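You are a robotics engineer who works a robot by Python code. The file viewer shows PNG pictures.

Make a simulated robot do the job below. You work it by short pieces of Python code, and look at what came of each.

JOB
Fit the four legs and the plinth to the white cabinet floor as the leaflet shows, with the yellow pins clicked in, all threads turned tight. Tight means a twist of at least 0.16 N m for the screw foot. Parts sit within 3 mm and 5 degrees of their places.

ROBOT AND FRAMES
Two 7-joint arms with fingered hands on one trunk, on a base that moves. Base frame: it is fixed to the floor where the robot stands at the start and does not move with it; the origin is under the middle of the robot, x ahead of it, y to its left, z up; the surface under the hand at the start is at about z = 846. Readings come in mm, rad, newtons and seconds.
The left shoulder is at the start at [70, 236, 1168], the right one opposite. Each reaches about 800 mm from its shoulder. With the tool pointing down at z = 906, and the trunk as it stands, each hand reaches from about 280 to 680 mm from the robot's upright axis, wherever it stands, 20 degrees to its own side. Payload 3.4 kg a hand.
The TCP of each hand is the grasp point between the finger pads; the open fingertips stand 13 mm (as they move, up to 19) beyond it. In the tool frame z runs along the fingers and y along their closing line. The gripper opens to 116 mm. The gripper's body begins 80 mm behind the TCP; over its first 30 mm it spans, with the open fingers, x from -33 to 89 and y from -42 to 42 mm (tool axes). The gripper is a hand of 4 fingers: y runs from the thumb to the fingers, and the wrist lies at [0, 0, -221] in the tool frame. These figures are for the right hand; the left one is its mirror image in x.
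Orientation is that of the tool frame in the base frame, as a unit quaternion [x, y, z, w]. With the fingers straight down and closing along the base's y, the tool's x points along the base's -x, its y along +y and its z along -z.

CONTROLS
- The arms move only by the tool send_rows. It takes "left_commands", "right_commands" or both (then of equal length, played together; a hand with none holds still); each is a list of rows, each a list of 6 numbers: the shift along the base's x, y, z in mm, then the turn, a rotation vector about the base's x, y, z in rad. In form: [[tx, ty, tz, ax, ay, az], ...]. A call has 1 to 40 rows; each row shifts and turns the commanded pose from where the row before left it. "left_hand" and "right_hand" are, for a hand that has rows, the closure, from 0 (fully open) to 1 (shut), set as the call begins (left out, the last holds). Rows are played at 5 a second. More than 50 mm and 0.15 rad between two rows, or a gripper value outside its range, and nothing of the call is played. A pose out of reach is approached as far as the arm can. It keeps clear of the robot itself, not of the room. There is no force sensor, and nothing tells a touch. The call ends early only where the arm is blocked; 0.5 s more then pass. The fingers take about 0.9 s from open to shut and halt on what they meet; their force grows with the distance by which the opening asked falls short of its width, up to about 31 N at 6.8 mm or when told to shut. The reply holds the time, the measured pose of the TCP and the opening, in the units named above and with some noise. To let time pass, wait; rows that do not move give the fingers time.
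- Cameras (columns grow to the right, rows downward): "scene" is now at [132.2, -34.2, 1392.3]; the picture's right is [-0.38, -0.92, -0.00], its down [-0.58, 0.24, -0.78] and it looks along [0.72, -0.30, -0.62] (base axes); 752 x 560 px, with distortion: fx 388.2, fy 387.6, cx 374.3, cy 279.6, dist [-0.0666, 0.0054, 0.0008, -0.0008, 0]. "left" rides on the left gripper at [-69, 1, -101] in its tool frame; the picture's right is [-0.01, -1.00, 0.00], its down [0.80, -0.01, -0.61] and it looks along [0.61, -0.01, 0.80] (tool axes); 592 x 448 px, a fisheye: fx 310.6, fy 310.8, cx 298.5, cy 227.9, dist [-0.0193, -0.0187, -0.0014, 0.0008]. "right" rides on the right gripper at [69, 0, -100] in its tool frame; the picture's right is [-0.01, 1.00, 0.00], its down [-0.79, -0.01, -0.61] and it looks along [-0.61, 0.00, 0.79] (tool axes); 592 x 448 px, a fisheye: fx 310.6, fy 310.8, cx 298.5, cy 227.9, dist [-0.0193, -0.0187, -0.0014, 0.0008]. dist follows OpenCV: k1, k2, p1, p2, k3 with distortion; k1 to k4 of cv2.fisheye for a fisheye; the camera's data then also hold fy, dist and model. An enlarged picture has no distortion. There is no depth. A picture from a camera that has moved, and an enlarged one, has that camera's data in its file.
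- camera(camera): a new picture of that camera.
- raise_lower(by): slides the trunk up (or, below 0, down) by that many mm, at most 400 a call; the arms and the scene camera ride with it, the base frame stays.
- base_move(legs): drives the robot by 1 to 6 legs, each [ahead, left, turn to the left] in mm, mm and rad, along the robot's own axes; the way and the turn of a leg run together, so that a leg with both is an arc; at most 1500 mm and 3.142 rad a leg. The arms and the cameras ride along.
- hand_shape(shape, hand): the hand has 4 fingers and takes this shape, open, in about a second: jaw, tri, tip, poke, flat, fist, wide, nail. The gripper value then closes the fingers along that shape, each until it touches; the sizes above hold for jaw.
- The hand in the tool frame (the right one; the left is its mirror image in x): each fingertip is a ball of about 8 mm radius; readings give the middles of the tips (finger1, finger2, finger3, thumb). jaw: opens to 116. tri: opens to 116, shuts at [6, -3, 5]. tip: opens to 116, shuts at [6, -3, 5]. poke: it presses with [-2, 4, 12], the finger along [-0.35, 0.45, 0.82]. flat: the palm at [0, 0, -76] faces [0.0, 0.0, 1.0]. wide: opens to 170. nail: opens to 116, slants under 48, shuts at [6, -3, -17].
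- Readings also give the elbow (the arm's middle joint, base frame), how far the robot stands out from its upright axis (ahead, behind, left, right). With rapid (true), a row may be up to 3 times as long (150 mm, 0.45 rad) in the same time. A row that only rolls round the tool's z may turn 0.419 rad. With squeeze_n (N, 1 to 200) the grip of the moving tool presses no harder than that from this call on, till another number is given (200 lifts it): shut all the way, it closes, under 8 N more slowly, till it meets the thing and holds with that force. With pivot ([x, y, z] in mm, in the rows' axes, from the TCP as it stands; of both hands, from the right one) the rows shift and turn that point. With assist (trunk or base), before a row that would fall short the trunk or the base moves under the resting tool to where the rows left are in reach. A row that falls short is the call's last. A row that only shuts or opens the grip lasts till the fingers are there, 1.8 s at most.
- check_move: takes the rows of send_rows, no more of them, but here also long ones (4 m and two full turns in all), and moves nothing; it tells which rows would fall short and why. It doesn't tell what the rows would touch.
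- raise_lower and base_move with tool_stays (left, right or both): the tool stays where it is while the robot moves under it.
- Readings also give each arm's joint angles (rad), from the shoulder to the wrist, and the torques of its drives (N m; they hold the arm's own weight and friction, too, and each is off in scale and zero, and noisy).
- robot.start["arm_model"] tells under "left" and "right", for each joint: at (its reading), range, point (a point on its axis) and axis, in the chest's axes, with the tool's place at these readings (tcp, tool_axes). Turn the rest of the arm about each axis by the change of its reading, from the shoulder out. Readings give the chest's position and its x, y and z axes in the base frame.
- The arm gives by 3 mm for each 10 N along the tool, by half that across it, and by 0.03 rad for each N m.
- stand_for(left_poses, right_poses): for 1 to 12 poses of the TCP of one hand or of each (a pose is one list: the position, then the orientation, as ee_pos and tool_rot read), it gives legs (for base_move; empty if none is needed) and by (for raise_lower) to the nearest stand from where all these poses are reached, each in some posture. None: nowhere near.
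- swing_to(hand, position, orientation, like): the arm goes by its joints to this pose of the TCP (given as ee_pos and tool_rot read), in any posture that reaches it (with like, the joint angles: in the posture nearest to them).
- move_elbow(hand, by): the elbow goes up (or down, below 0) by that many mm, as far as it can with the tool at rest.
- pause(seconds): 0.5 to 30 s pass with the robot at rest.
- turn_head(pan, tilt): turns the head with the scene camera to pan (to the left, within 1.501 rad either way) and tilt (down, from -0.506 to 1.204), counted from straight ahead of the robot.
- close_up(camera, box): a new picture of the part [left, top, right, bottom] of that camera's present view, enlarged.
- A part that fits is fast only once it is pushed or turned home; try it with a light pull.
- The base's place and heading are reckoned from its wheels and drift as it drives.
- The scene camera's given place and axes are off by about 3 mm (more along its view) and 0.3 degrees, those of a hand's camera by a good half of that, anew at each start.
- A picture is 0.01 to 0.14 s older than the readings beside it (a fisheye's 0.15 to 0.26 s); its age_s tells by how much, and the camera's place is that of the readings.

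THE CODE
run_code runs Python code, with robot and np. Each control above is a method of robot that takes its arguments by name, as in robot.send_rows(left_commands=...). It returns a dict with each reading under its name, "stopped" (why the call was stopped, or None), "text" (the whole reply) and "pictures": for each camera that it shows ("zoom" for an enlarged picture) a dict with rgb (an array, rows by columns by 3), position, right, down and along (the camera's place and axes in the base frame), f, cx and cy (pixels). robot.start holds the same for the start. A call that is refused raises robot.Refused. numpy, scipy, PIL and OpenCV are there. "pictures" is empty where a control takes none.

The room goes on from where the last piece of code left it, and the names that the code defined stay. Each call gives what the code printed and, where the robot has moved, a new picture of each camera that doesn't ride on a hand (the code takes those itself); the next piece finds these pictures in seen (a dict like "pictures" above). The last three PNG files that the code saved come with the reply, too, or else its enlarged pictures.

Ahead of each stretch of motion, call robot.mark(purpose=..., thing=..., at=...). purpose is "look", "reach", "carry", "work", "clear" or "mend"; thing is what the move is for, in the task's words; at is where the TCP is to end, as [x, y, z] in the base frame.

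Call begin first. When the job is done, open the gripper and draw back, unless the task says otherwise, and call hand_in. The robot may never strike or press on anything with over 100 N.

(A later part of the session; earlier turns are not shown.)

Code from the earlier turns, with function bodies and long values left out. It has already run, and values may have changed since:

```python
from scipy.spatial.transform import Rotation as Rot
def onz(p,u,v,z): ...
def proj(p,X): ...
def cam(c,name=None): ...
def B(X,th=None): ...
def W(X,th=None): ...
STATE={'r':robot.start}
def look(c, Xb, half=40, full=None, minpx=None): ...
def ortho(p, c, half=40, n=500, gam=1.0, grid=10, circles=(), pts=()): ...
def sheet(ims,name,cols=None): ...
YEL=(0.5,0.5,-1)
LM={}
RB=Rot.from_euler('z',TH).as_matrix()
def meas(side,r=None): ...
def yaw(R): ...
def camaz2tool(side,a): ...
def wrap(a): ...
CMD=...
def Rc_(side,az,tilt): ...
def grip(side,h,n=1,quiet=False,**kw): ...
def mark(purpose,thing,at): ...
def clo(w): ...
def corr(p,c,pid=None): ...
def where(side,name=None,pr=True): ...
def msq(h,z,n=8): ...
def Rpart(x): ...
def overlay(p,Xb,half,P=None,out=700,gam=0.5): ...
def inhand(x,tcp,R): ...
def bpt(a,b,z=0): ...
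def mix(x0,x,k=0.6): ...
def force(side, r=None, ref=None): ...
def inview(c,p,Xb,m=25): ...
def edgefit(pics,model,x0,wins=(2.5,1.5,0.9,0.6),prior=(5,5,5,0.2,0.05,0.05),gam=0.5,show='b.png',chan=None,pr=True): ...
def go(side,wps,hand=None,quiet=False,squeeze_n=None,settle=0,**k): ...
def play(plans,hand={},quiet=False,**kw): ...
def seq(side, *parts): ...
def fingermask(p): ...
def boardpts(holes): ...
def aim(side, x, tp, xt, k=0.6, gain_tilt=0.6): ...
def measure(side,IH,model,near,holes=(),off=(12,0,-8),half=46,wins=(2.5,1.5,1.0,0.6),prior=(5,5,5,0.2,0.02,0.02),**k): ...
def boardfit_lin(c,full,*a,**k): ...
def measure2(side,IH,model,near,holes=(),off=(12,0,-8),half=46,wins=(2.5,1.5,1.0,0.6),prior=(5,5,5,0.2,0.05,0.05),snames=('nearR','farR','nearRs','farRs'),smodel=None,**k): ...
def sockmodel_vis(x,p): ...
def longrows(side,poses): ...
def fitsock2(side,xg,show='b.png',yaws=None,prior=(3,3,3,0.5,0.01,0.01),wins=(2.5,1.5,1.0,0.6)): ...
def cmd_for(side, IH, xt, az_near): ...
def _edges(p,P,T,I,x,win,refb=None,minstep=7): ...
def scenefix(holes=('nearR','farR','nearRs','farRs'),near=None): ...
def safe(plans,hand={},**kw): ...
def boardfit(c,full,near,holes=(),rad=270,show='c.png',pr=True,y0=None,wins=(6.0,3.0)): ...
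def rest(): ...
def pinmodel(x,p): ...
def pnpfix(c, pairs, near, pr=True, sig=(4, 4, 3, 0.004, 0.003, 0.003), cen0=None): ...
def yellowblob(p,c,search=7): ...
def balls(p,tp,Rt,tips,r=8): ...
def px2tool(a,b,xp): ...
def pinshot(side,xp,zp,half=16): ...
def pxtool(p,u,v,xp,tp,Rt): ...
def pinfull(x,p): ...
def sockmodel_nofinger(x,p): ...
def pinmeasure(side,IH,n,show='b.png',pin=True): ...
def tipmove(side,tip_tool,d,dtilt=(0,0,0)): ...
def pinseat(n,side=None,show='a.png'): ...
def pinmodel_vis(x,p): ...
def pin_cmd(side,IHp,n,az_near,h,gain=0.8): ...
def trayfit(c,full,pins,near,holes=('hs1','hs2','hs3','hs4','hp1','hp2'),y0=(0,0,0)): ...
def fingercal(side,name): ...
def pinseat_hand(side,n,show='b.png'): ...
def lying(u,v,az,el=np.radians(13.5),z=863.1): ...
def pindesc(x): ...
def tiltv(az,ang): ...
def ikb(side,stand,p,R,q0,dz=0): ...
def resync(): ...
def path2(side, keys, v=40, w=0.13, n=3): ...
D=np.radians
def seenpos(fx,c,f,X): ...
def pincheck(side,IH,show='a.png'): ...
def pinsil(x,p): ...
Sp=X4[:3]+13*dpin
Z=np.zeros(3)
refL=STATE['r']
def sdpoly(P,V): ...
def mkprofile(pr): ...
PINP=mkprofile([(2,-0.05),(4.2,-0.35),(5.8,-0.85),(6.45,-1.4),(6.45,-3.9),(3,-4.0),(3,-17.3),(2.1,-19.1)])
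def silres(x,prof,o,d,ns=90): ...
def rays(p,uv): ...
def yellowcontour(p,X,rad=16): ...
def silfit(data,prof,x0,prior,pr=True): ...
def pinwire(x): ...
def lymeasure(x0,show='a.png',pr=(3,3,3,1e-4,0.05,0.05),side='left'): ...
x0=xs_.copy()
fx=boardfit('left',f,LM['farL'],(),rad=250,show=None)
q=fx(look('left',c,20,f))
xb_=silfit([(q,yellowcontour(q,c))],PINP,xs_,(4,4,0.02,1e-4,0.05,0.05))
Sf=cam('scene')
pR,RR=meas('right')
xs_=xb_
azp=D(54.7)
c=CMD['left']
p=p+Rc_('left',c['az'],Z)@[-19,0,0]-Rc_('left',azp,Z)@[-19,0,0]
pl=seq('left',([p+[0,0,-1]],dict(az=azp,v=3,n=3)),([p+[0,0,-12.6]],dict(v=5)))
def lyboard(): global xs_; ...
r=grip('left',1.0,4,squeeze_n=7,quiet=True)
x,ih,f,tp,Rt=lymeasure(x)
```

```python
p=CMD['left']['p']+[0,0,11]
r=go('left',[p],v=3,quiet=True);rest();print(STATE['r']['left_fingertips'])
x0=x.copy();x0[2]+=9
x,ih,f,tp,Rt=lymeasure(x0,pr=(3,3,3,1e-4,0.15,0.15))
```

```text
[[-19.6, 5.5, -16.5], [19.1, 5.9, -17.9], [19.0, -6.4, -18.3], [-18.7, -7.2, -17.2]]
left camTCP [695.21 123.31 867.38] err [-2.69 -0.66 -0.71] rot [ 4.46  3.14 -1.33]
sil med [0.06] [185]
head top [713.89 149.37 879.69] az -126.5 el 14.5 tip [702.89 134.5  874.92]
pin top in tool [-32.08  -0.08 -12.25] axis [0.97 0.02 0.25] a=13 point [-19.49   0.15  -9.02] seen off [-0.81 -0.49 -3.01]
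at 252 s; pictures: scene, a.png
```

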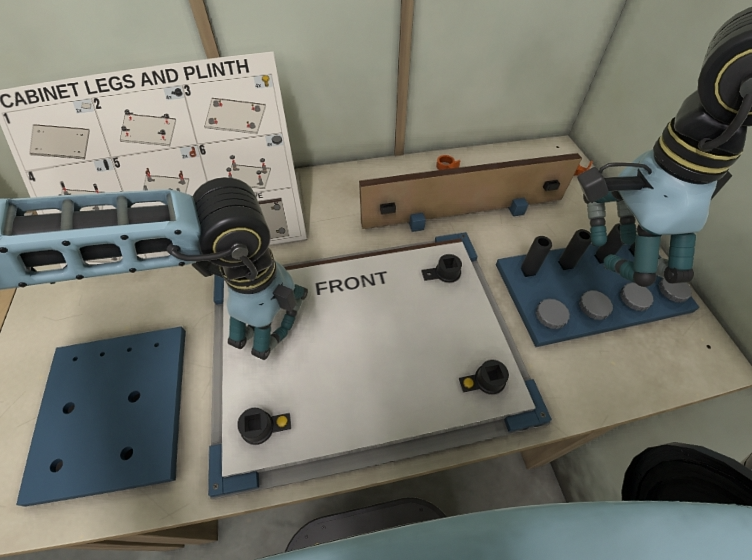

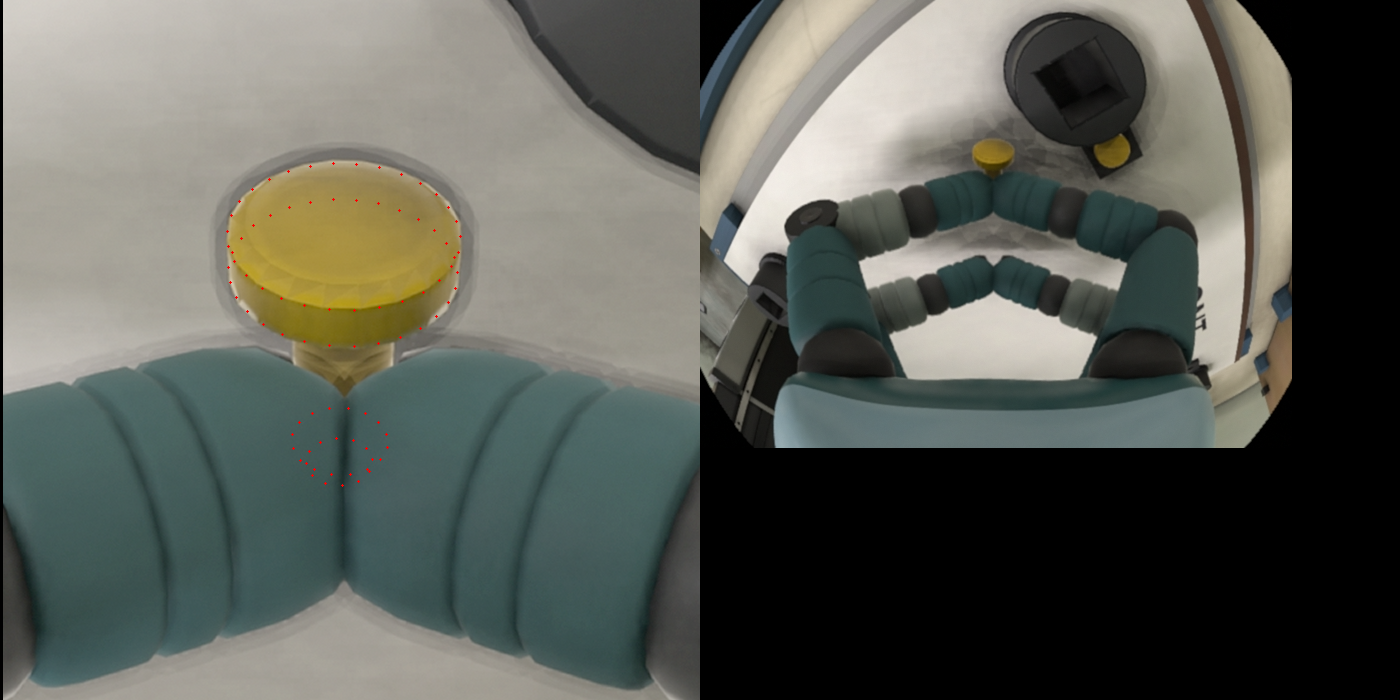

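```python
IHg=ih
e_=D(-25);be=D(46);tlg=tiltv(e_,be);Rg=Rc_('left',e_,tlg);Pt=np.array([700,15,920.])
pg=Pt-Rg@IHg[0];dh_=-Rg@IHg[1][:,2];print('giver',pg,'pin dir',dh_)
def recv(Pt,d,azr,off):
    ax=np.cross([0,0,-1.],d);tl=ax/np.linalg.norm(ax)*np.arccos(-d[2]);R=Rc_('right',azr,tl);return Pt-R@np.array(off,float),azr,tl
azr=e_+2*np.pi
pr_,_,tlr=recv(Pt,dh_,azr,[-19,-0.6,12]);print(pr_,tlr)
plL=path2('left',[([697,105,885],D(42),tiltv(D(42),D(5))),(pg,e_,tlg)],v=25,w=0.13)
plR=path2('right',[([715,-70,985],azr+0.25,tlr*0.8),(pr_-14*dh_,azr,tlr),(pr_,azr,tlr)],v=35,w=0.14)
print(len(plL[0]),len(plR[0]))
n=max(len(plL[0]),len(plR[0]));pad=lambda r_,n:r_+[[0.]*6]*(n-len(r_))
print(robot.check_move(left_commands=pad(plL[0],n),right_commands=pad(plR[0],n))['text'])
ext=[[float(v) for v in list(RB@dh_*13)+[0,0,0]]]*2
print(robot.check_move(left_commands=pad(plL[0],n+2),right_commands=pad(plR[0],n)+ext)['text'])
```

```text
giver [687.82  20.77 888.41] pin dir [-0.44  0.22 -0.87]
[720.04   4.86 921.03] [0.24 0.46 0.  ]
16 21
every row is in reach
left fingertips at the last pose, as now bent (base frame): [[573.0, -385.0, 914.0], [560.0, -362.0, 887.0], [549.0, -367.0, 887.0], [562.0, -391.0, 914.0]]
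right fingertips at the last pose, as now bent (base frame): [[581.0, -450.0, 927.0], [565.0, -421.0, 946.0], [593.0, -406.0, 946.0], [609.0, -435.0, 928.0]]
every row is in reach
left fingertips at the last pose, as now bent (base frame): [[573.0, -385.0, 914.0], [560.0, -362.0, 887.0], [549.0, -367.0, 887.0], [562.0, -391.0, 914.0]]
right fingertips at the last pose, as now bent (base frame): [[575.0, -439.0, 905.0], [559.0, -410.0, 923.0], [587.0, -395.0, 924.0], [603.0, -424.0, 905.0]]
at 252 s; pictures: scene
```

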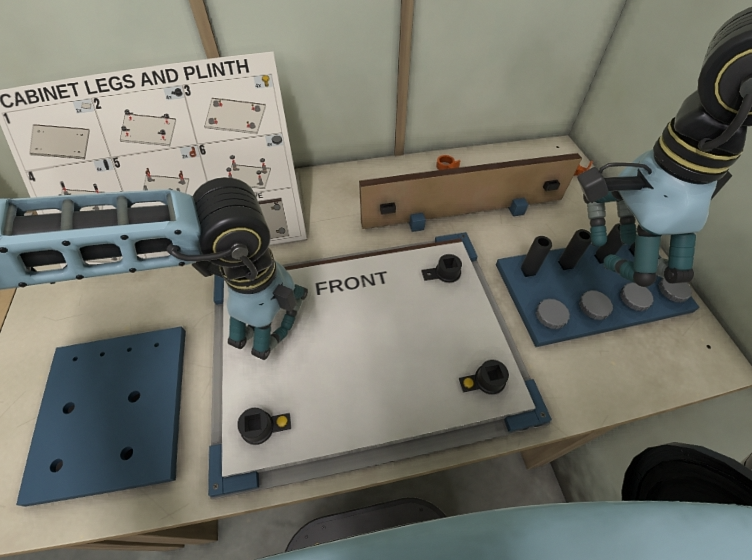

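```python
mark('mend','dropped yellow pin',pg)
r=safe({'left':plL,'right':plR},{'right':clo(22)});rest();print(STATE['r']['left_fingertips'])
def xpose(c0,a):
    ax=np.cross([0,0,1.],a);ax*=np.arccos(np.clip(a[2],-1,1))/max(np.linalg.norm(ax),1e-9);return np.r_[c0,0,ax[:2]]
def handover_look():
    fl,tpl,Rl=where('left');x0=xpose(tpl+Rl@IHg[0],Rl@IHg[1][:,2]);c=x0[:3]-5*Rpart(x0)[:,2];ql=corr(look('left',c,18,fl),'left')
    xl=silfit([(ql,yellowcontour(ql,c))],PINP,x0,(3,3,3,1e-4,0.1,0.1));il=inhand(xl,tpl,Rl);print('in left',il[0],-il[1][:,2],'a13',il[0]-13*il[1][:,2])
    fr,tpr,Rr=where('right');qr=corr(look('right',c,18,fr),'right')
    xr=silfit([(qr,yellowcontour(qr,c))],PINP,xl,(4,4,4,1e-4,0.1,0.1));ir=inhand(xr,tpr,Rr);print('in right',ir[0],-ir[1][:,2],' left says',Rr.T@(xl[:3]-tpr))
    sheet([overlay(ql,c,18,pinwire(xl),out=600,gam=0.7),overlay(qr,c,18,pinwire(xr),out=600,gam=0.7)],'a.png');return il,ir,Rr
il,ir,Rr=handover_look()
```

```text
left t 256.3 cmd [687.82  20.77 888.41] az-25.0 err [-1.01  0.98  0.49] rot(mrad) [ 3.36 -3.03  2.75] w 0.1 
   q [ 1.77  0.26 -2.16  2.26 -2.65  1.21  0.41] tq [ 9.47 -0.18  5.05  0.07 -0.55  0.32  0.07] elbow [ 620.08  331.93 1201.2 ]
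right t 256.3 cmd [720.04   4.86 921.03] az335.0 err [-1.03  0.17  1.27] rot(mrad) [-0.05  3.33  0.68] w 21.3 
   q [ 1.35  0.42 -1.41  1.36 -1.27  1.68 -0.18] tq [12.83 -0.12  5.75  0.49  0.27 -0.03 -0.03] elbow [ 610.72 -266.36 1113.8 ]
[[-19.4, 4.0, -18.4], [19.1, 5.9, -17.9], [19.0, -5.5, -17.4], [-18.9, -4.1, -18.1]]
left camTCP [686.09  22.47 886.76] err [-1.73  1.71 -1.65] rot [ 3.27 -1.26  0.96]
Traceback (most recent call last):
  File "code149", line 11, in <module>
    il,ir,Rr=handover_look()
             ~~~~~~~~~~~~~^^
  File "code149", line 7, in handover_look
    xl=silfit([(ql,yellowcontour(ql,c))],PINP,x0,(3,3,3,1e-4,0.1,0.1));il=inhand(xl,tpl,Rl);print('in left',il[0],-il[1][:,2],'a13',il[0]-13*il[1][:,2])
                   ~~~~~~~~~~~~~^^^^^^
  File "code141", line 27, in yellowcontour
    cs=cv2.findContours((up>0.3).astype(np.uint8),cv2.RETR_EXTERNAL,cv2.CHAIN_APPROX_NONE)[0];uv=np.concatenate([c[:,0] for c in cs if len(c)>30]).astype(float);uv=(uv+0.5)/3-0.5
                                                                                                 ~~~~~~~~~~~~~~^^^^^^^^^^^^^^^^^^^^^^^^^^^^^^^^^^^
ValueError: need at least one array to concatenate
at 257 s; pictures: scene, 1182_zoom.png
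```

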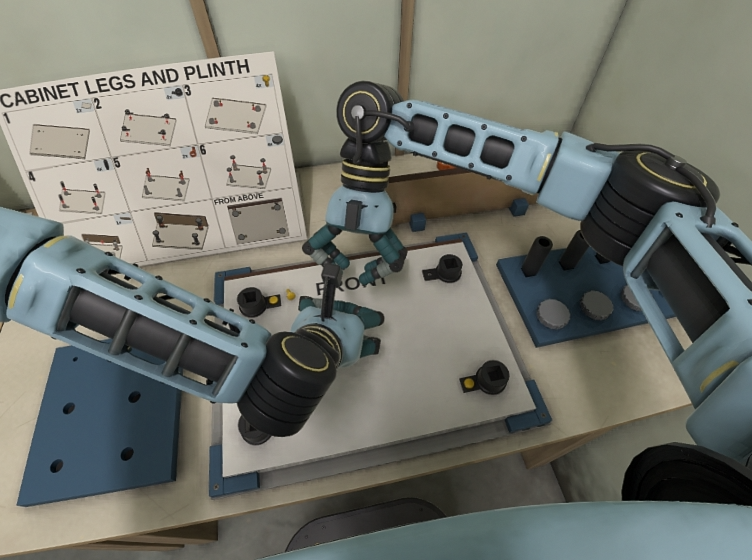

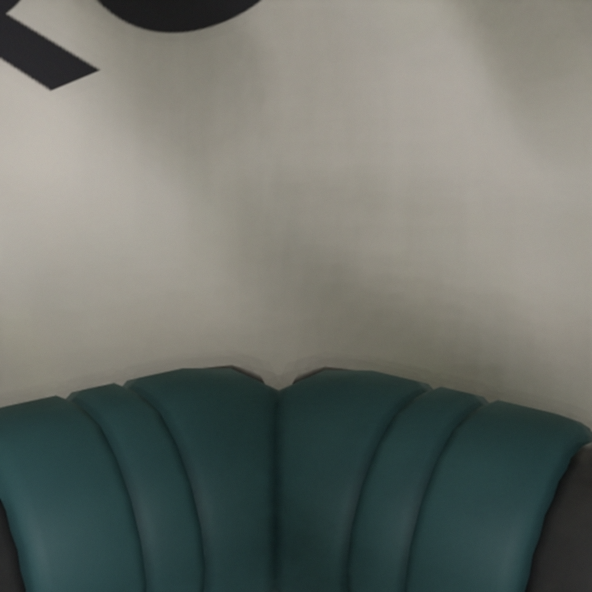

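```python
Sf,fx=scenefix()
X=B(onz(fx(Sf),290,294,868));print(X)
qs=fx(look('scene',X,30,Sf));
fr=cam('right');fl=cam('left')
sheet([overlay(qs,X,30,None,out=700,gam=0.7),ortho(qs,[X[0],X[1],868],35,n=700,gam=0.7)],'a.png');sheet([fl,fr],'b.png')
```

```text
scene board seen off by [-0.13 -0.8  -0.43] mrad [ 1.38 -0.32  1.88] n(u,v) 228 192 of 420 med mm 0.01 
[754.77  99.83 868.  ]
at 257 s; pictures: a.png, b.png
```

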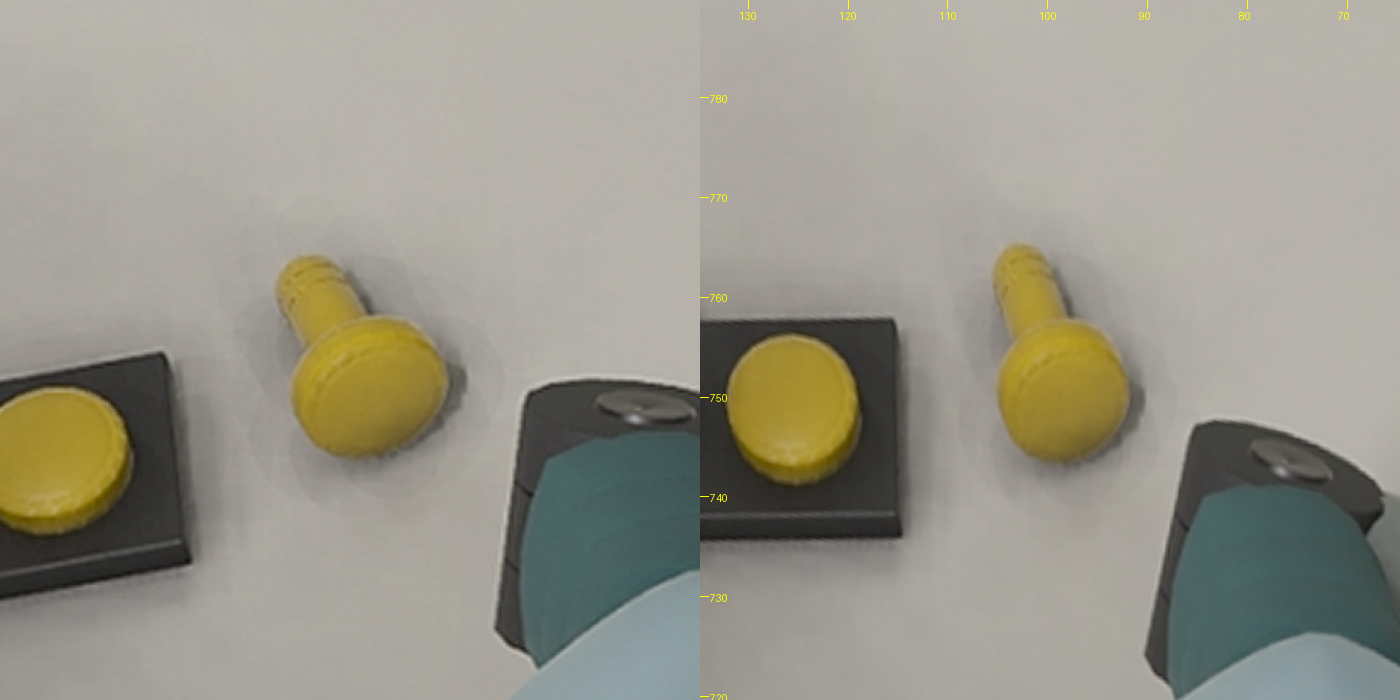

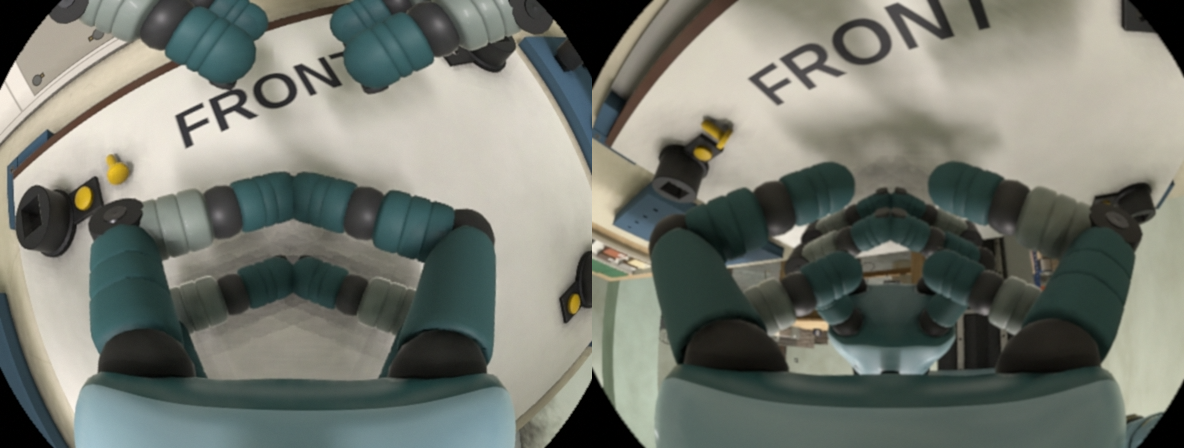

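```python
uvs=yellowcontour(qs,X,12);uv0=proj(qs,W(X))[0];sc=qs['f']/((W(X)-qs['position'])@qs['along']);uvs=uvs[np.linalg.norm(uvs-uv0,axis=1)<13*sc]
fxl=boardfit('left',fl,X,(),rad=300,show=None);ql=fxl(look('left',X,16,fl,minpx=30));uvl=yellowcontour(ql,X,12);u0=proj(ql,W(X))[0];s2=ql['f']/((W(X)-ql['position'])@ql['along']);uvl=uvl[np.linalg.norm(uvl-u0,axis=1)<13*s2]
X4=silfit([(qs,uvs),(ql,uvl)],PINP,lying(745.5,98,D(15),z=870.95),(4,4,0.05,1e-4,0.1,0.1));pindesc(X4)
sheet([overlay(qs,X,18,pinwire(X4),out=600,gam=0.7),overlay(ql,X,18,pinwire(X4),out=600,gam=0.7)],'a.png')
def pose_from_R(side,R,az_near):
    z=-R[:,2];ax=np.cross([0,0,1.],z);tl=ax/max(np.linalg.norm(ax),1e-9)*np.arccos(np.clip(z[2],-1,1))
    R0=Rot.from_rotvec(-tl).as_matrix()@R;return az_near+wrap(yaw(R0)-camaz2tool(side,az_near)),tl
dpin=-Rpart(X4)[:,2];azq=np.arctan2(dpin[1],dpin[0])
def grasp4(el,roll,off=(-19,-0.6,-11.6)):
    R=Rot.from_rotvec(dpin*D(roll)).as_matrix()@Rc_('right',azq,tiltv(azq,D(90-el)));az,tl=pose_from_R('right',R,azq+2*np.pi);return X4[:3]-R@np.array(off),az,tl,R
def fingerpts(R,p,yb,xp=-19):
    out=[]
    for sg in(1,-1):
        for s,r_ in[(0,8),(3,8),(6,8.2),(12,8.5),(22,9),(35,10),(52,11)]: out.append((p+R@[xp,sg*(yb+s*np.cos(D(27))),-17.4-s*np.sin(D(27))],r_))
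    return out
def boxdist(c,lo,hi): return np.linalg.norm(np.maximum(0,np.maximum(np.array(lo)-c,c-np.array(hi))))
for el,roll in[(21,0),(26,0),(26,6),(26,9),(28,8),(30,8),(26,-6)]:
    p,az,tl,R=grasp4(el,roll);F_=fingerpts(R,p,14.5)
    print(el,roll,'board %.1f'%min(c[2]-r_-863.85 for c,r_ in F_),'tab %.1f'%min(boxdist(c,(737.3,114.4,860),(758,140,867.9))-r_ for c,r_ in F_),'pin %.1f'%min(np.hypot(max(0,np.linalg.norm(c[:2]-[747.6,125])-6.5),max(0,c[2]-872))-r_ for c,r_ in F_),'sock %.1f'%min(np.hypot(max(0,np.linalg.norm(c[:2]-LM['farL'][:2])-18.3),max(0,c[2]-888))-r_ for c,r_ in F_),ikb('right',(284,54,0),p,R,[1.2,0.4,-1.4,2,-2.5,1.2,-0.3]))
```

```text
left board seen off by [-0.7   0.17 -1.58] mrad [ 0.55 -0.39 -1.99] n(u,v) 71 72 of 143 med mm 0.02 
sil med [0.13, 0.08] [268, 246]
head top [746.49  97.33 870.9 ] az 17.9 el 13.1 tip [764.19 103.05 866.58]
21 0 board 1.1 tab -1.1 pin 4.2 sock 12.8 (array([ 1.9 , -0.24, -2.54,  1.96, -2.86,  1.33,  1.08]), np.float64(0.00021192345929387418), array([ 606.75,  -99.17, 1232.8 ]), np.float64(370.10341466586937))
26 0 board 1.6 tab -0.7 pin 4.1 sock 12.0 (array([ 1.85, -0.09, -2.44,  1.97, -2.86,  1.26,  0.89]), np.float64(0.00022612833631550943), array([ 618.14, -137.53, 1223.03]), np.float64(368.0537998422487))
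26 6 board 0.1 tab 0.7 pin 4.4 sock 11.2 (array([ 1.91, -0.15, -2.5 ,  1.98, -2.86,  1.22,  1.09]), np.float64(0.00028858393295518877), array([ 612.01, -123.29, 1237.85]), np.float64(365.59177895744267))
26 9 board -0.7 tab 1.4 pin 4.6 sock 10.9 (array([ 1.94, -0.19, -2.53,  1.98, -2.86,  1.2 ,  1.2 ]), np.float64(0.0003286296230929325), array([ 607.53, -113.61, 1245.53]), np.float64(364.50246863277107))
28 8 board -0.3 tab 1.4 pin 4.6 sock 10.7 (array([ 1.91, -0.11, -2.48,  1.99, -2.86,  1.18,  1.08]), np.float64(0.0003349174285767345), array([ 614.08, -134.23, 1238.3 ]), np.float64(364.3550290628065))
30 8 board -0.1 tab 1.5 pin 4.6 sock 10.4 (array([ 1.86, -0.02, -2.42,  1.99, -2.86,  1.15,  0.97]), np.float64(0.00034263069070570245), array([ 619.33, -155.52, 1228.45]), np.float64(364.24709075124537))
26 -6 board 0.2 tab -1.9 pin 4.2 sock 13.0 (array([ 1.79, -0.06, -2.39,  1.96, -2.86,  1.3 ,  0.71]), np.float64(0.0001806751105125922), array([ 621.68, -146.13, 1209.74]), np.float64(370.8645035314035))
at 257 s; pictures: a.png
```

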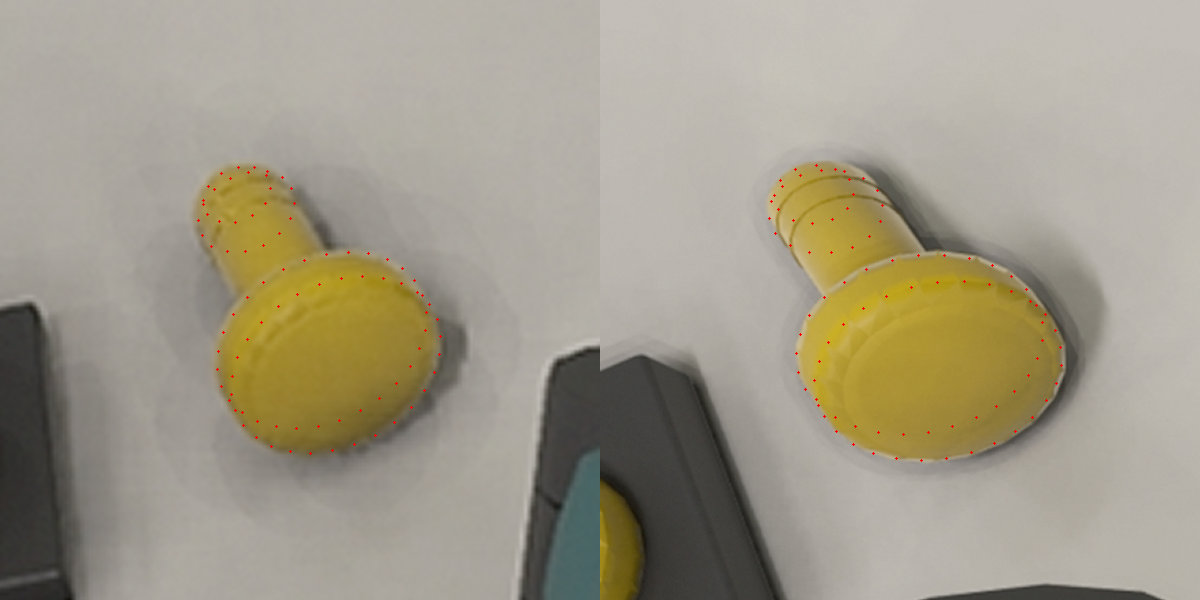

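```python
pg4,azg,tlg4,Rg4=grasp4(26,3);print(pg4,np.degrees(azg),tlg4)
pre1=pg4-18*Rg4[:,2]+[0,0,8]
cl=CMD['left'];Rl=Rc_('left',cl['az'],cl['tilt'])
plL=path2('left',[(cl['p']-35*Rl[:,2]+[0,10,8],cl['az']-0.05,cl['tilt']*0.95),([640,230,975],D(-50),tiltv(D(-50),D(15))),([660,430,1000],D(-70),Z)],v=48,w=0.14)
plR=path2('right',[([725,25,940],D(360-10),Z),(pre1+[-6,-10,22],azg-0.05,tlg4*0.8),(pre1,azg,tlg4)],v=30,w=0.14)
rowsR=[[0.]*6]*5+plR[0];n=max(len(plL[0]),len(rowsR));print(len(plL[0]),len(rowsR))
print(robot.check_move(left_commands=pad(plL[0],n),right_commands=pad(rowsR,n))['text'])
ext=[[float(v) for v in list(RB@(pg4-pre1)/2)+[0,0,0]]]*2
print(robot.check_move(left_commands=pad(plL[0],n+2),right_commands=pad(rowsR,n)+ext)['text'])
```

```text
[764.77 101.73 882.84] 375.4075007514687 [ 0.36 -1.06  0.  ]
14 21
left hand would fall short: row 4, 5, 6, 7, 8, 9 (row 4: joint 4 at its end (1 is at the shoulder); short by 7.0 mm and 0.017 rad; another posture of the arm reaches the last pose; with assist the robot looks for a place from which the rows are in reach)
left fingertips at the last pose, as now bent (base frame): [[785.0, -60.0, 1018.0], [797.0, -24.0, 1018.0], [787.0, -21.0, 1017.0], [777.0, -58.0, 1018.0]]
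right fingertips at the last pose, as now bent (base frame): [[648.0, -381.0, 923.0], [633.0, -374.0, 889.0], [645.0, -338.0, 891.0], [660.0, -345.0, 925.0]]
left hand would fall short: row 4, 5, 6, 7, 8, 9 (row 4: joint 4 at its end (1 is at the shoulder); short by 7.0 mm and 0.017 rad; another posture of the arm reaches the last pose; with assist the robot looks for a place from which the rows are in reach)
left fingertips at the last pose, as now bent (base frame): [[785.0, -60.0, 1018.0], [797.0, -24.0, 1018.0], [787.0, -21.0, 1017.0], [777.0, -58.0, 1018.0]]
right fingertips at the last pose, as now bent (base frame): [[663.0, -385.0, 907.0], [648.0, -378.0, 873.0], [660.0, -342.0, 875.0], [676.0, -349.0, 909.0]]
at 257 s; pictures: scene
```

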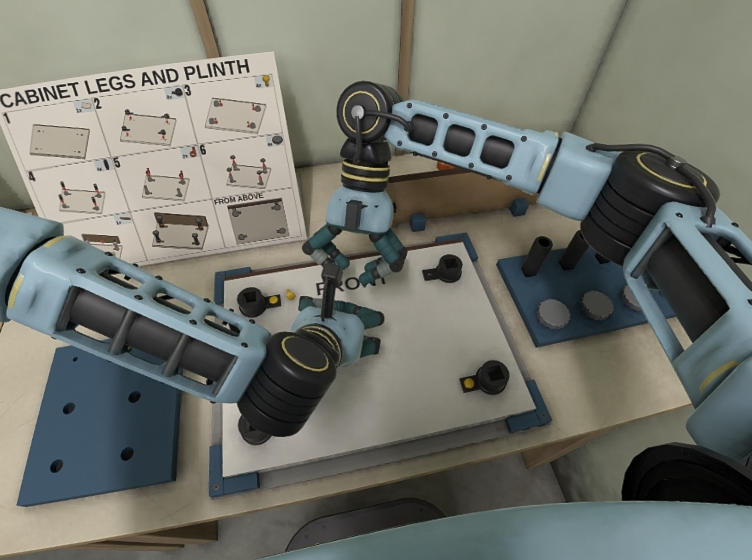

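```python
plL=path2('left',[([657,45,897],D(-30),tiltv(D(-30),D(33))),([645,140,950],D(-45),tiltv(D(-45),D(6))),([690,430,1000],D(-60),Z)],v=48,w=0.14)
rowsR=[[0.]*6]*6+plR[0];print(len(plL[0]),len(rowsR))
mark('mend','dropped yellow pin',pg4)
r=safe({'left':plL,'right':(rowsR,plR[1])},{'right':clo(13)});rest()
x,ih,f,tp,Rt=lymeasure(X4,side='right',pr=(3,3,3,1e-4,0.02,0.02));print(STATE['r']['right_fingertips'])
```

```text
17 22
left t 262.6 cmd [ 690.  430. 1000.] az-60.0 err [-2.82  0.89 -0.2 ] rot(mrad) [0.   0.   3.68] w 0.1 
   q [ 2.24  1.44 -2.11  1.98 -1.45  1.65 -2.08] tq [ 6.15 -6.54  6.41 -0.32 -0.01  0.04  0.11] elbow [ 411.79  556.32 1196.8 ]
right t 262.6 cmd [749.44  96.56 898.73] az375.4 err [-1.99  0.81  0.37] rot(mrad) [-3.76  1.02  0.94] w 13.4 
   q [ 1.87 -0.03 -2.39  2.08 -2.87  1.32  0.89] tq [ 9.95  1.84  4.   -0.81 -0.6   0.58  0.06] elbow [ 619.79 -157.22 1229.6 ]
right camTCP [747.23  98.3  897.67] err [-2.2   1.74 -1.06] rot [-3.17  0.09  1.99]
sil med [0.05] [224]
head top [745.74  98.19 872.93] az 17.9 el 13.3 tip [763.43 103.89 868.54]
pin top in tool [-22.86   0.85   9.56] axis [0.22 0.   0.98] a=13 point [-19.98   0.88  22.23] seen off [-0.75  0.86  2.03]
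[[18.9, 14.5, -17.2], [-19.4, 14.1, -18.0], [-19.3, -13.7, -18.9], [19.5, -13.7, -17.5]]
at 263 s; pictures: scene, a.png
```

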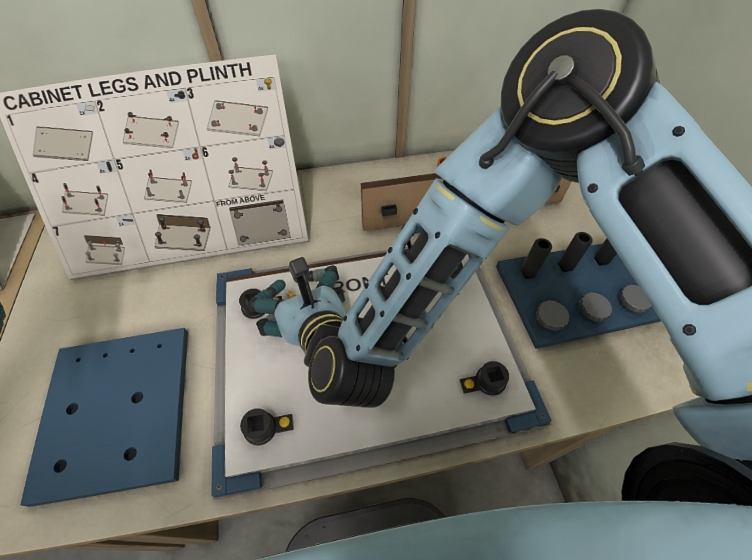

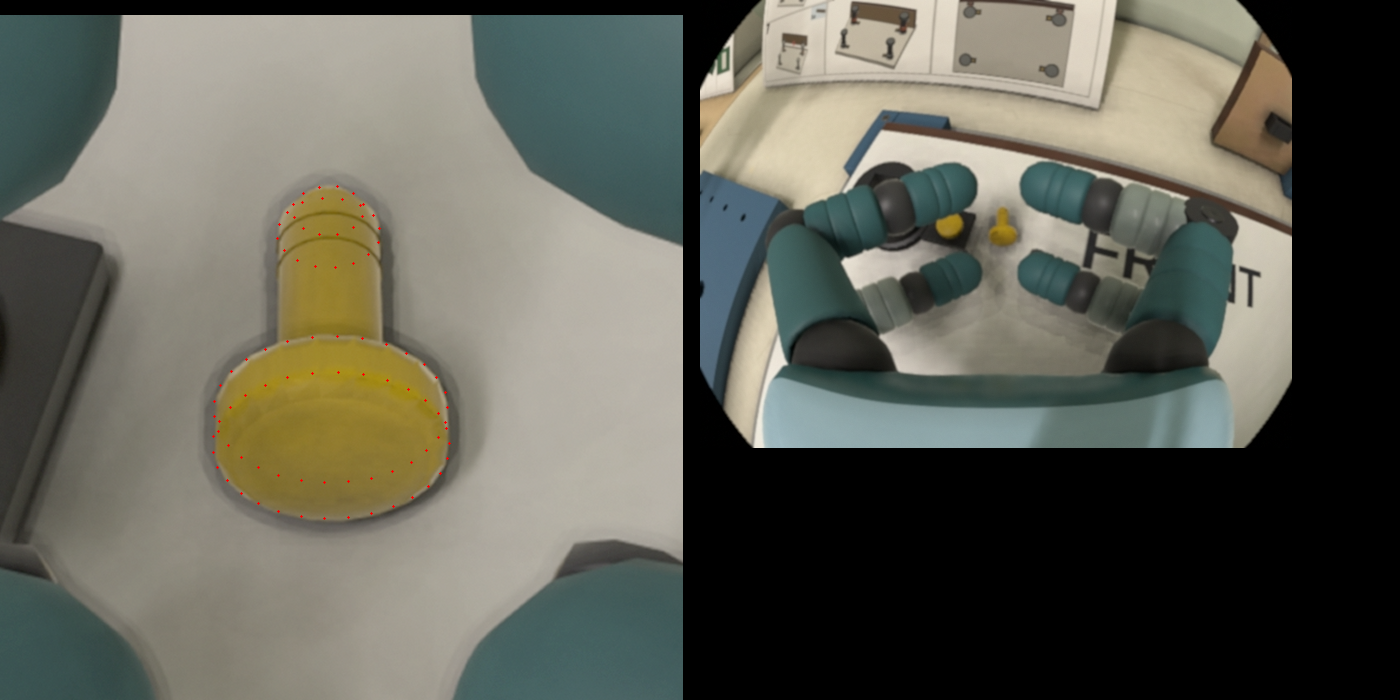

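```python
def ly_r(show='a.png'):
    global X4
    f,tp,Rt=where('right');fx=boardfit('right',f,X4[:3],(),rad=300,show=None)
    c=X4[:3]-9*Rpart(X4)[:,2];q=fx(look('right',c,17,f));uv=yellowcontour(q,c,12);u0=proj(q,W(c))[0];s2=q['f']/((W(c)-q['position'])@q['along']);uv=uv[np.linalg.norm(uv-u0,axis=1)<13.5*s2]
    x0=X4.copy();x0[2]=870.9;X4=silfit([(q,uv)],PINP,x0,(4,4,0.01,1e-4,0.02,0.02));pindesc(X4)
    t=Rt.T@(seenpos(fx,'right',f,X4[:3])-tp);print('pin top in tool',t,'axis',-Rt.T@Rpart(X4)[:,2])
    sheet([overlay(q,c,17,pinwire(X4),out=700,gam=0.7),f],show);return t,Rt
t,Rt=ly_r();refR=STATE['r']
p=CMD['right']['p']+Rt@(t-[-20.2,-0.5,-7.5])
r=go('right',[p],v=6);rest();print('F',force('right',None,refR))
t,Rt=ly_r();print(STATE['r']['right_fingertips'])
```

```text
right camTCP [747.23  98.28 897.71] err [-2.2   1.72 -1.02] rot [-3.19  0.12  1.96]
right board seen off by [-0.25  0.62  0.06] mrad [ 0.17 -1.32  1.48] n(u,v) 60 32 of 92 med mm 0.01 
sil med [0.07] [224]
head top [746.76  97.9  870.9 ] az 17.8 el 12.4 tip [764.52 103.6  866.79]
pin top in tool [-24.27   0.82  11.21] axis [0.24 0.   0.97]
right t 264.8 cmd [763.99 100.31 886.8 ] az375.4 err [-1.42  0.44  1.3 ] rot(mrad) [-3.85 -0.13 -2.09] w 13.4 
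   q [ 1.89 -0.09 -2.44  2.01 -2.86  1.26  0.95] tq [10.56  1.41  3.76 -0.92 -0.49  0.52  0.05] elbow [ 616.65 -140.06 1229.5 ]
F [-1.18 -0.2   0.67]
right camTCP [761.97 100.72 888.61] err [-2.02  0.41  1.81] rot [-4.08  1.07 -0.2 ]
right board seen off by [2.39 2.51 0.63] mrad [-1.33 -1.92  3.5 ] n(u,v) 50 44 of 94 med mm 0.02 
sil med [0.1] [235]
head top [745.6   96.06 870.9 ] az 17.9 el 12.2 tip [763.36 101.79 866.86]
pin top in tool [-21.56  -1.29  -4.99] axis [ 0.24 -0.    0.97]
[[18.9, 14.5, -17.2], [-19.4, 14.1, -18.0], [-19.3, -13.7, -18.9], [19.5, -13.7, -17.5]]
at 265 s; pictures: scene, a.png
```

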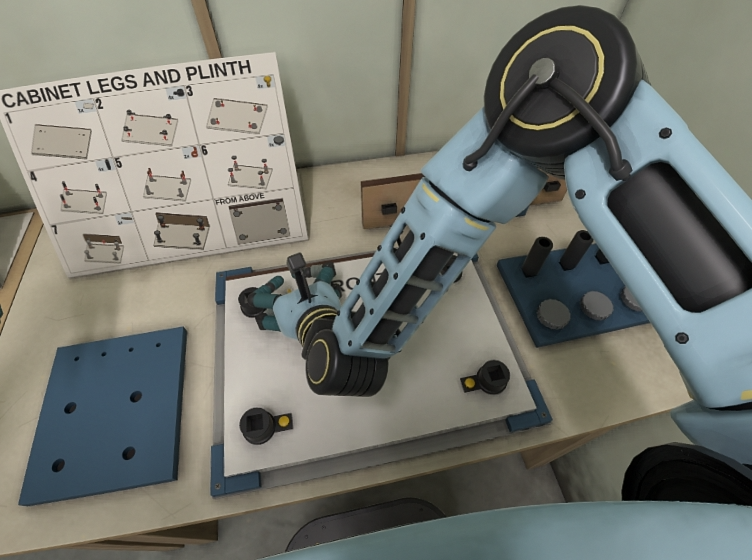

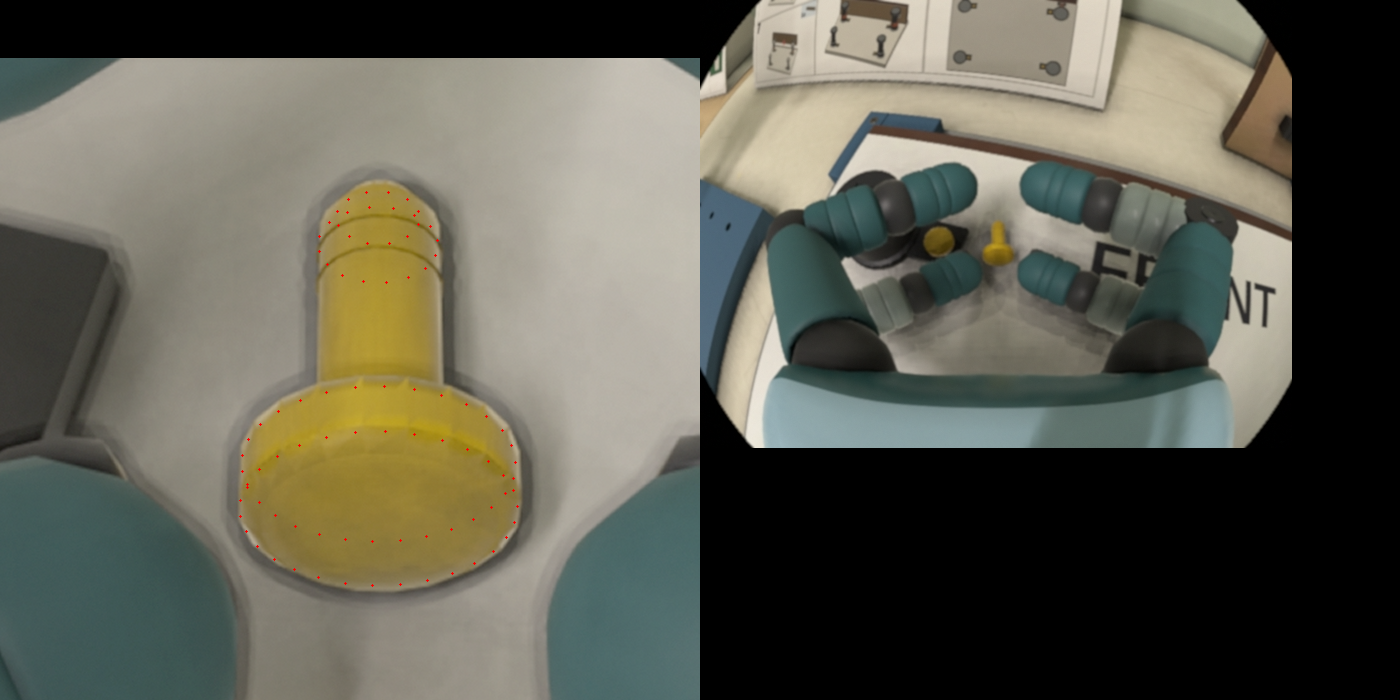

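```python
def ly_e(x0,show='a.png'):
    f,tp,Rt=where('right');c=x0[:3]-9*Rpart(x0)[:,2];q=corr(look('right',c,17,f),'right')
    uv=yellowcontour(q,c,12);u0=proj(q,W(c))[0];s2=q['f']/((W(c)-q['position'])@q['along']);uv=uv[np.linalg.norm(uv-u0,axis=1)<15*s2]
    x1=silfit([(q,uv)],PINP,x0,(4,4,4,1e-4,0.02,0.02));print('sil',Rt.T@(x1[:3]-tp))
    x=edgefit([q],pinfull,x1,chan=YEL,gam=1,prior=(3,3,3,1e-4,0.02,0.02),wins=(1.0,0.7,0.5),show=None)
    ih=inhand(x,tp,Rt);print('edge',ih[0],'axis',-ih[1][:,2])
    sheet([overlay(q,c,17,pinwire(x),out=700,gam=0.7),f],show);return x,ih,Rt
x0=X4.copy();x0[:3]+=[2.4,2.5,1.5]
x,ih,Rt=ly_e(x0)
```

```text
right camTCP [761.98 100.72 888.6 ] err [-2.01  0.41  1.8 ] rot [-4.08  1.04 -0.25]
sil med [0.07] [234]
sil [-18.76  -1.24  -7.81]
pose [747.69  98.31 874.01] yaw 0.00 tilt 23.44 -73.19 deg med [0.05]
edge [-19.5   -1.23  -6.44] axis [0.22 0.   0.97]
at 265 s; pictures: a.png
```

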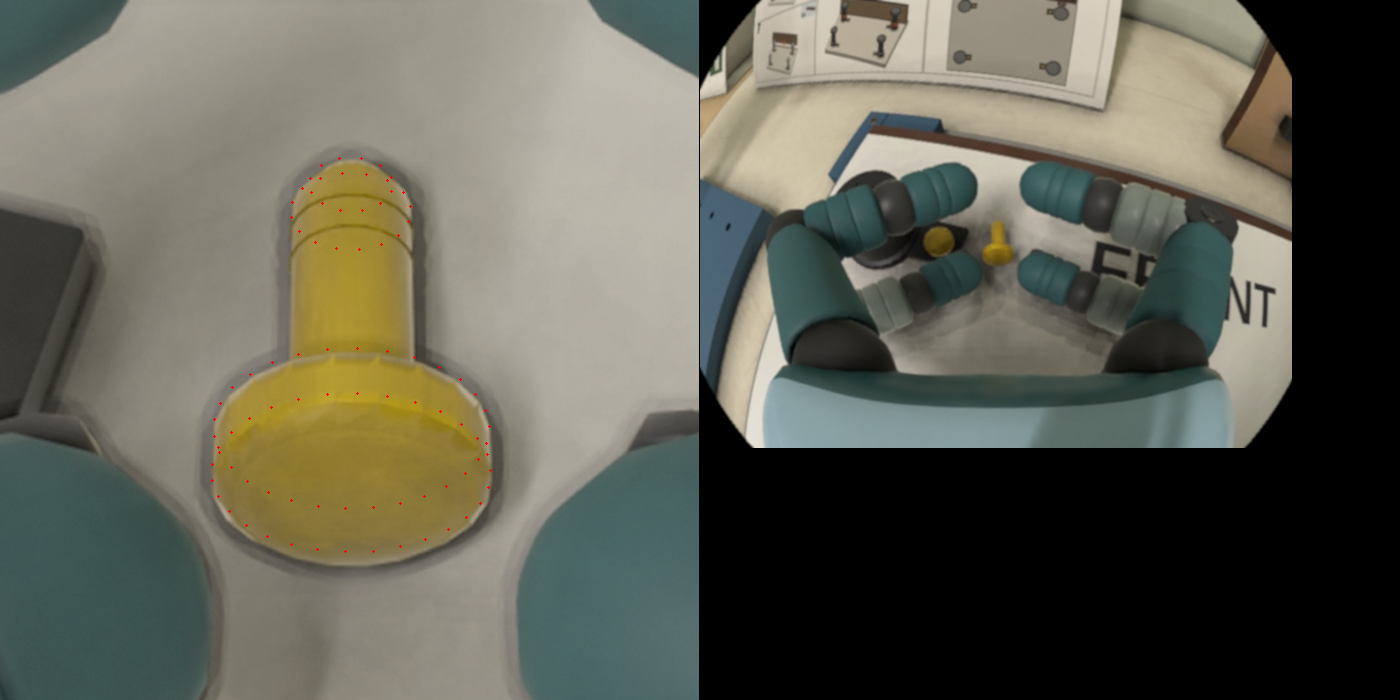

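```python
p=CMD['right']['p']+Rt@[-0.3,-0.6,5.6]
r=go('right',[p],v=4);rest();print('F',force('right',None,refR),STATE['r']['right_fingertips'])
x,ih,Rt=ly_e(x)
```

```text
right t 266.3 cmd [768.45 102.46 884.1 ] az375.4 err [-1.85  0.75  1.2 ] rot(mrad) [-4.04 -2.17 -0.29] w 13.4 
   q [ 1.88 -0.09 -2.44  1.99 -2.86  1.25  0.95] tq [10.16  1.77  3.4  -1.39 -0.61  0.51  0.05] elbow [ 617.2  -141.15 1225.7 ]
F [-1.09  0.04  0.5 ] [[18.9, 14.5, -17.2], [-19.4, 14.1, -18.0], [-19.3, -13.7, -18.9], [19.5, -13.7, -17.5]]
right camTCP [766.21 103.93 883.18] err [-2.24  1.48 -0.91] rot [-2.81  0.73  0.15]
sil med [0.08] [214]
sil [-18.07  -0.47 -14.  ]
pose [747.    99.03 872.18] yaw 0.00 tilt 23.58 -73.11 deg med [0.05]
edge [-18.62  -0.48 -12.92] axis [0.22 0.   0.97]
at 267 s; pictures: scene, a.png
```

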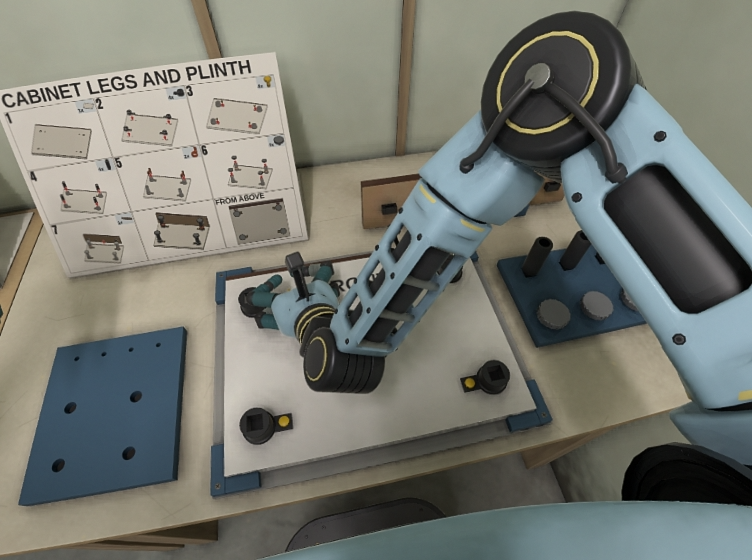

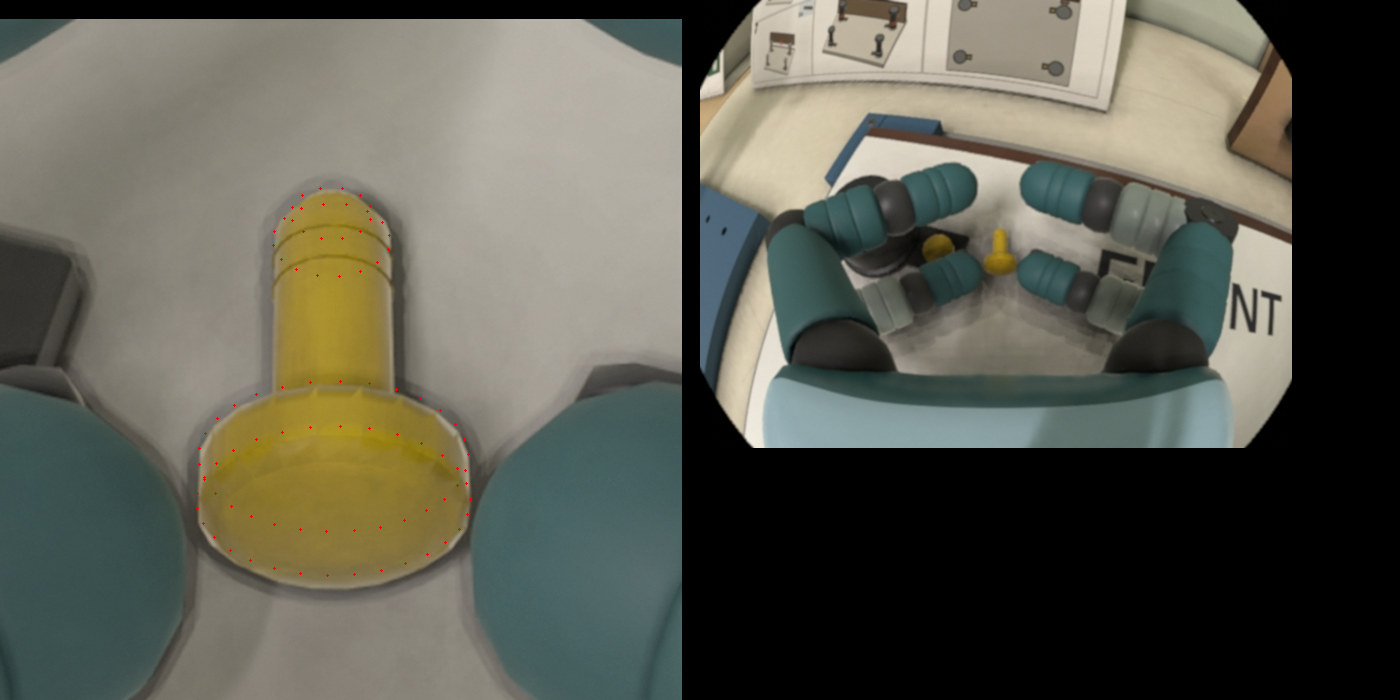

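```python
p=CMD['right']['p']+Rt@[0.9,0,-1.3]
r=go('right',[p],v=4,quiet=True)
r=grip('right',clo(3.5),4,squeeze_n=3);rest();print(STATE['r']['right_fingertips'])
x,ih,Rt=ly_e(x)
```

```text
right t 268.7 cmd [767.73 102.17 885.47] az375.4 err [-1.47 -0.19  0.53] rot(mrad) [-4.04 -2.17 -0.29] w 4.5 
   q [ 1.88 -0.09 -2.44  2.   -2.86  1.25  0.95] tq [10.58  2.02  3.63 -1.25 -0.53  0.53  0.02] elbow [ 616.89 -138.02 1229.3 ]
[[18.9, 9.9, -18.0], [-18.7, 10.2, -17.3], [-19.1, -9.3, -17.0], [18.9, -9.7, -16.3]]
right camTCP [766.13 103.14 886.04] err [-1.6   0.97  0.57] rot [-2.87 -2.2   2.15]
sil med [0.08] [146]
sil [-18.27  -0.63 -12.31]
pose [748.17  98.74 874.25] yaw 0.00 tilt 24.38 -72.88 deg med [0.05]
edge [-18.71  -0.59 -11.42] axis [ 0.22 -0.01  0.98]
at 269 s; pictures: scene, a.png
```

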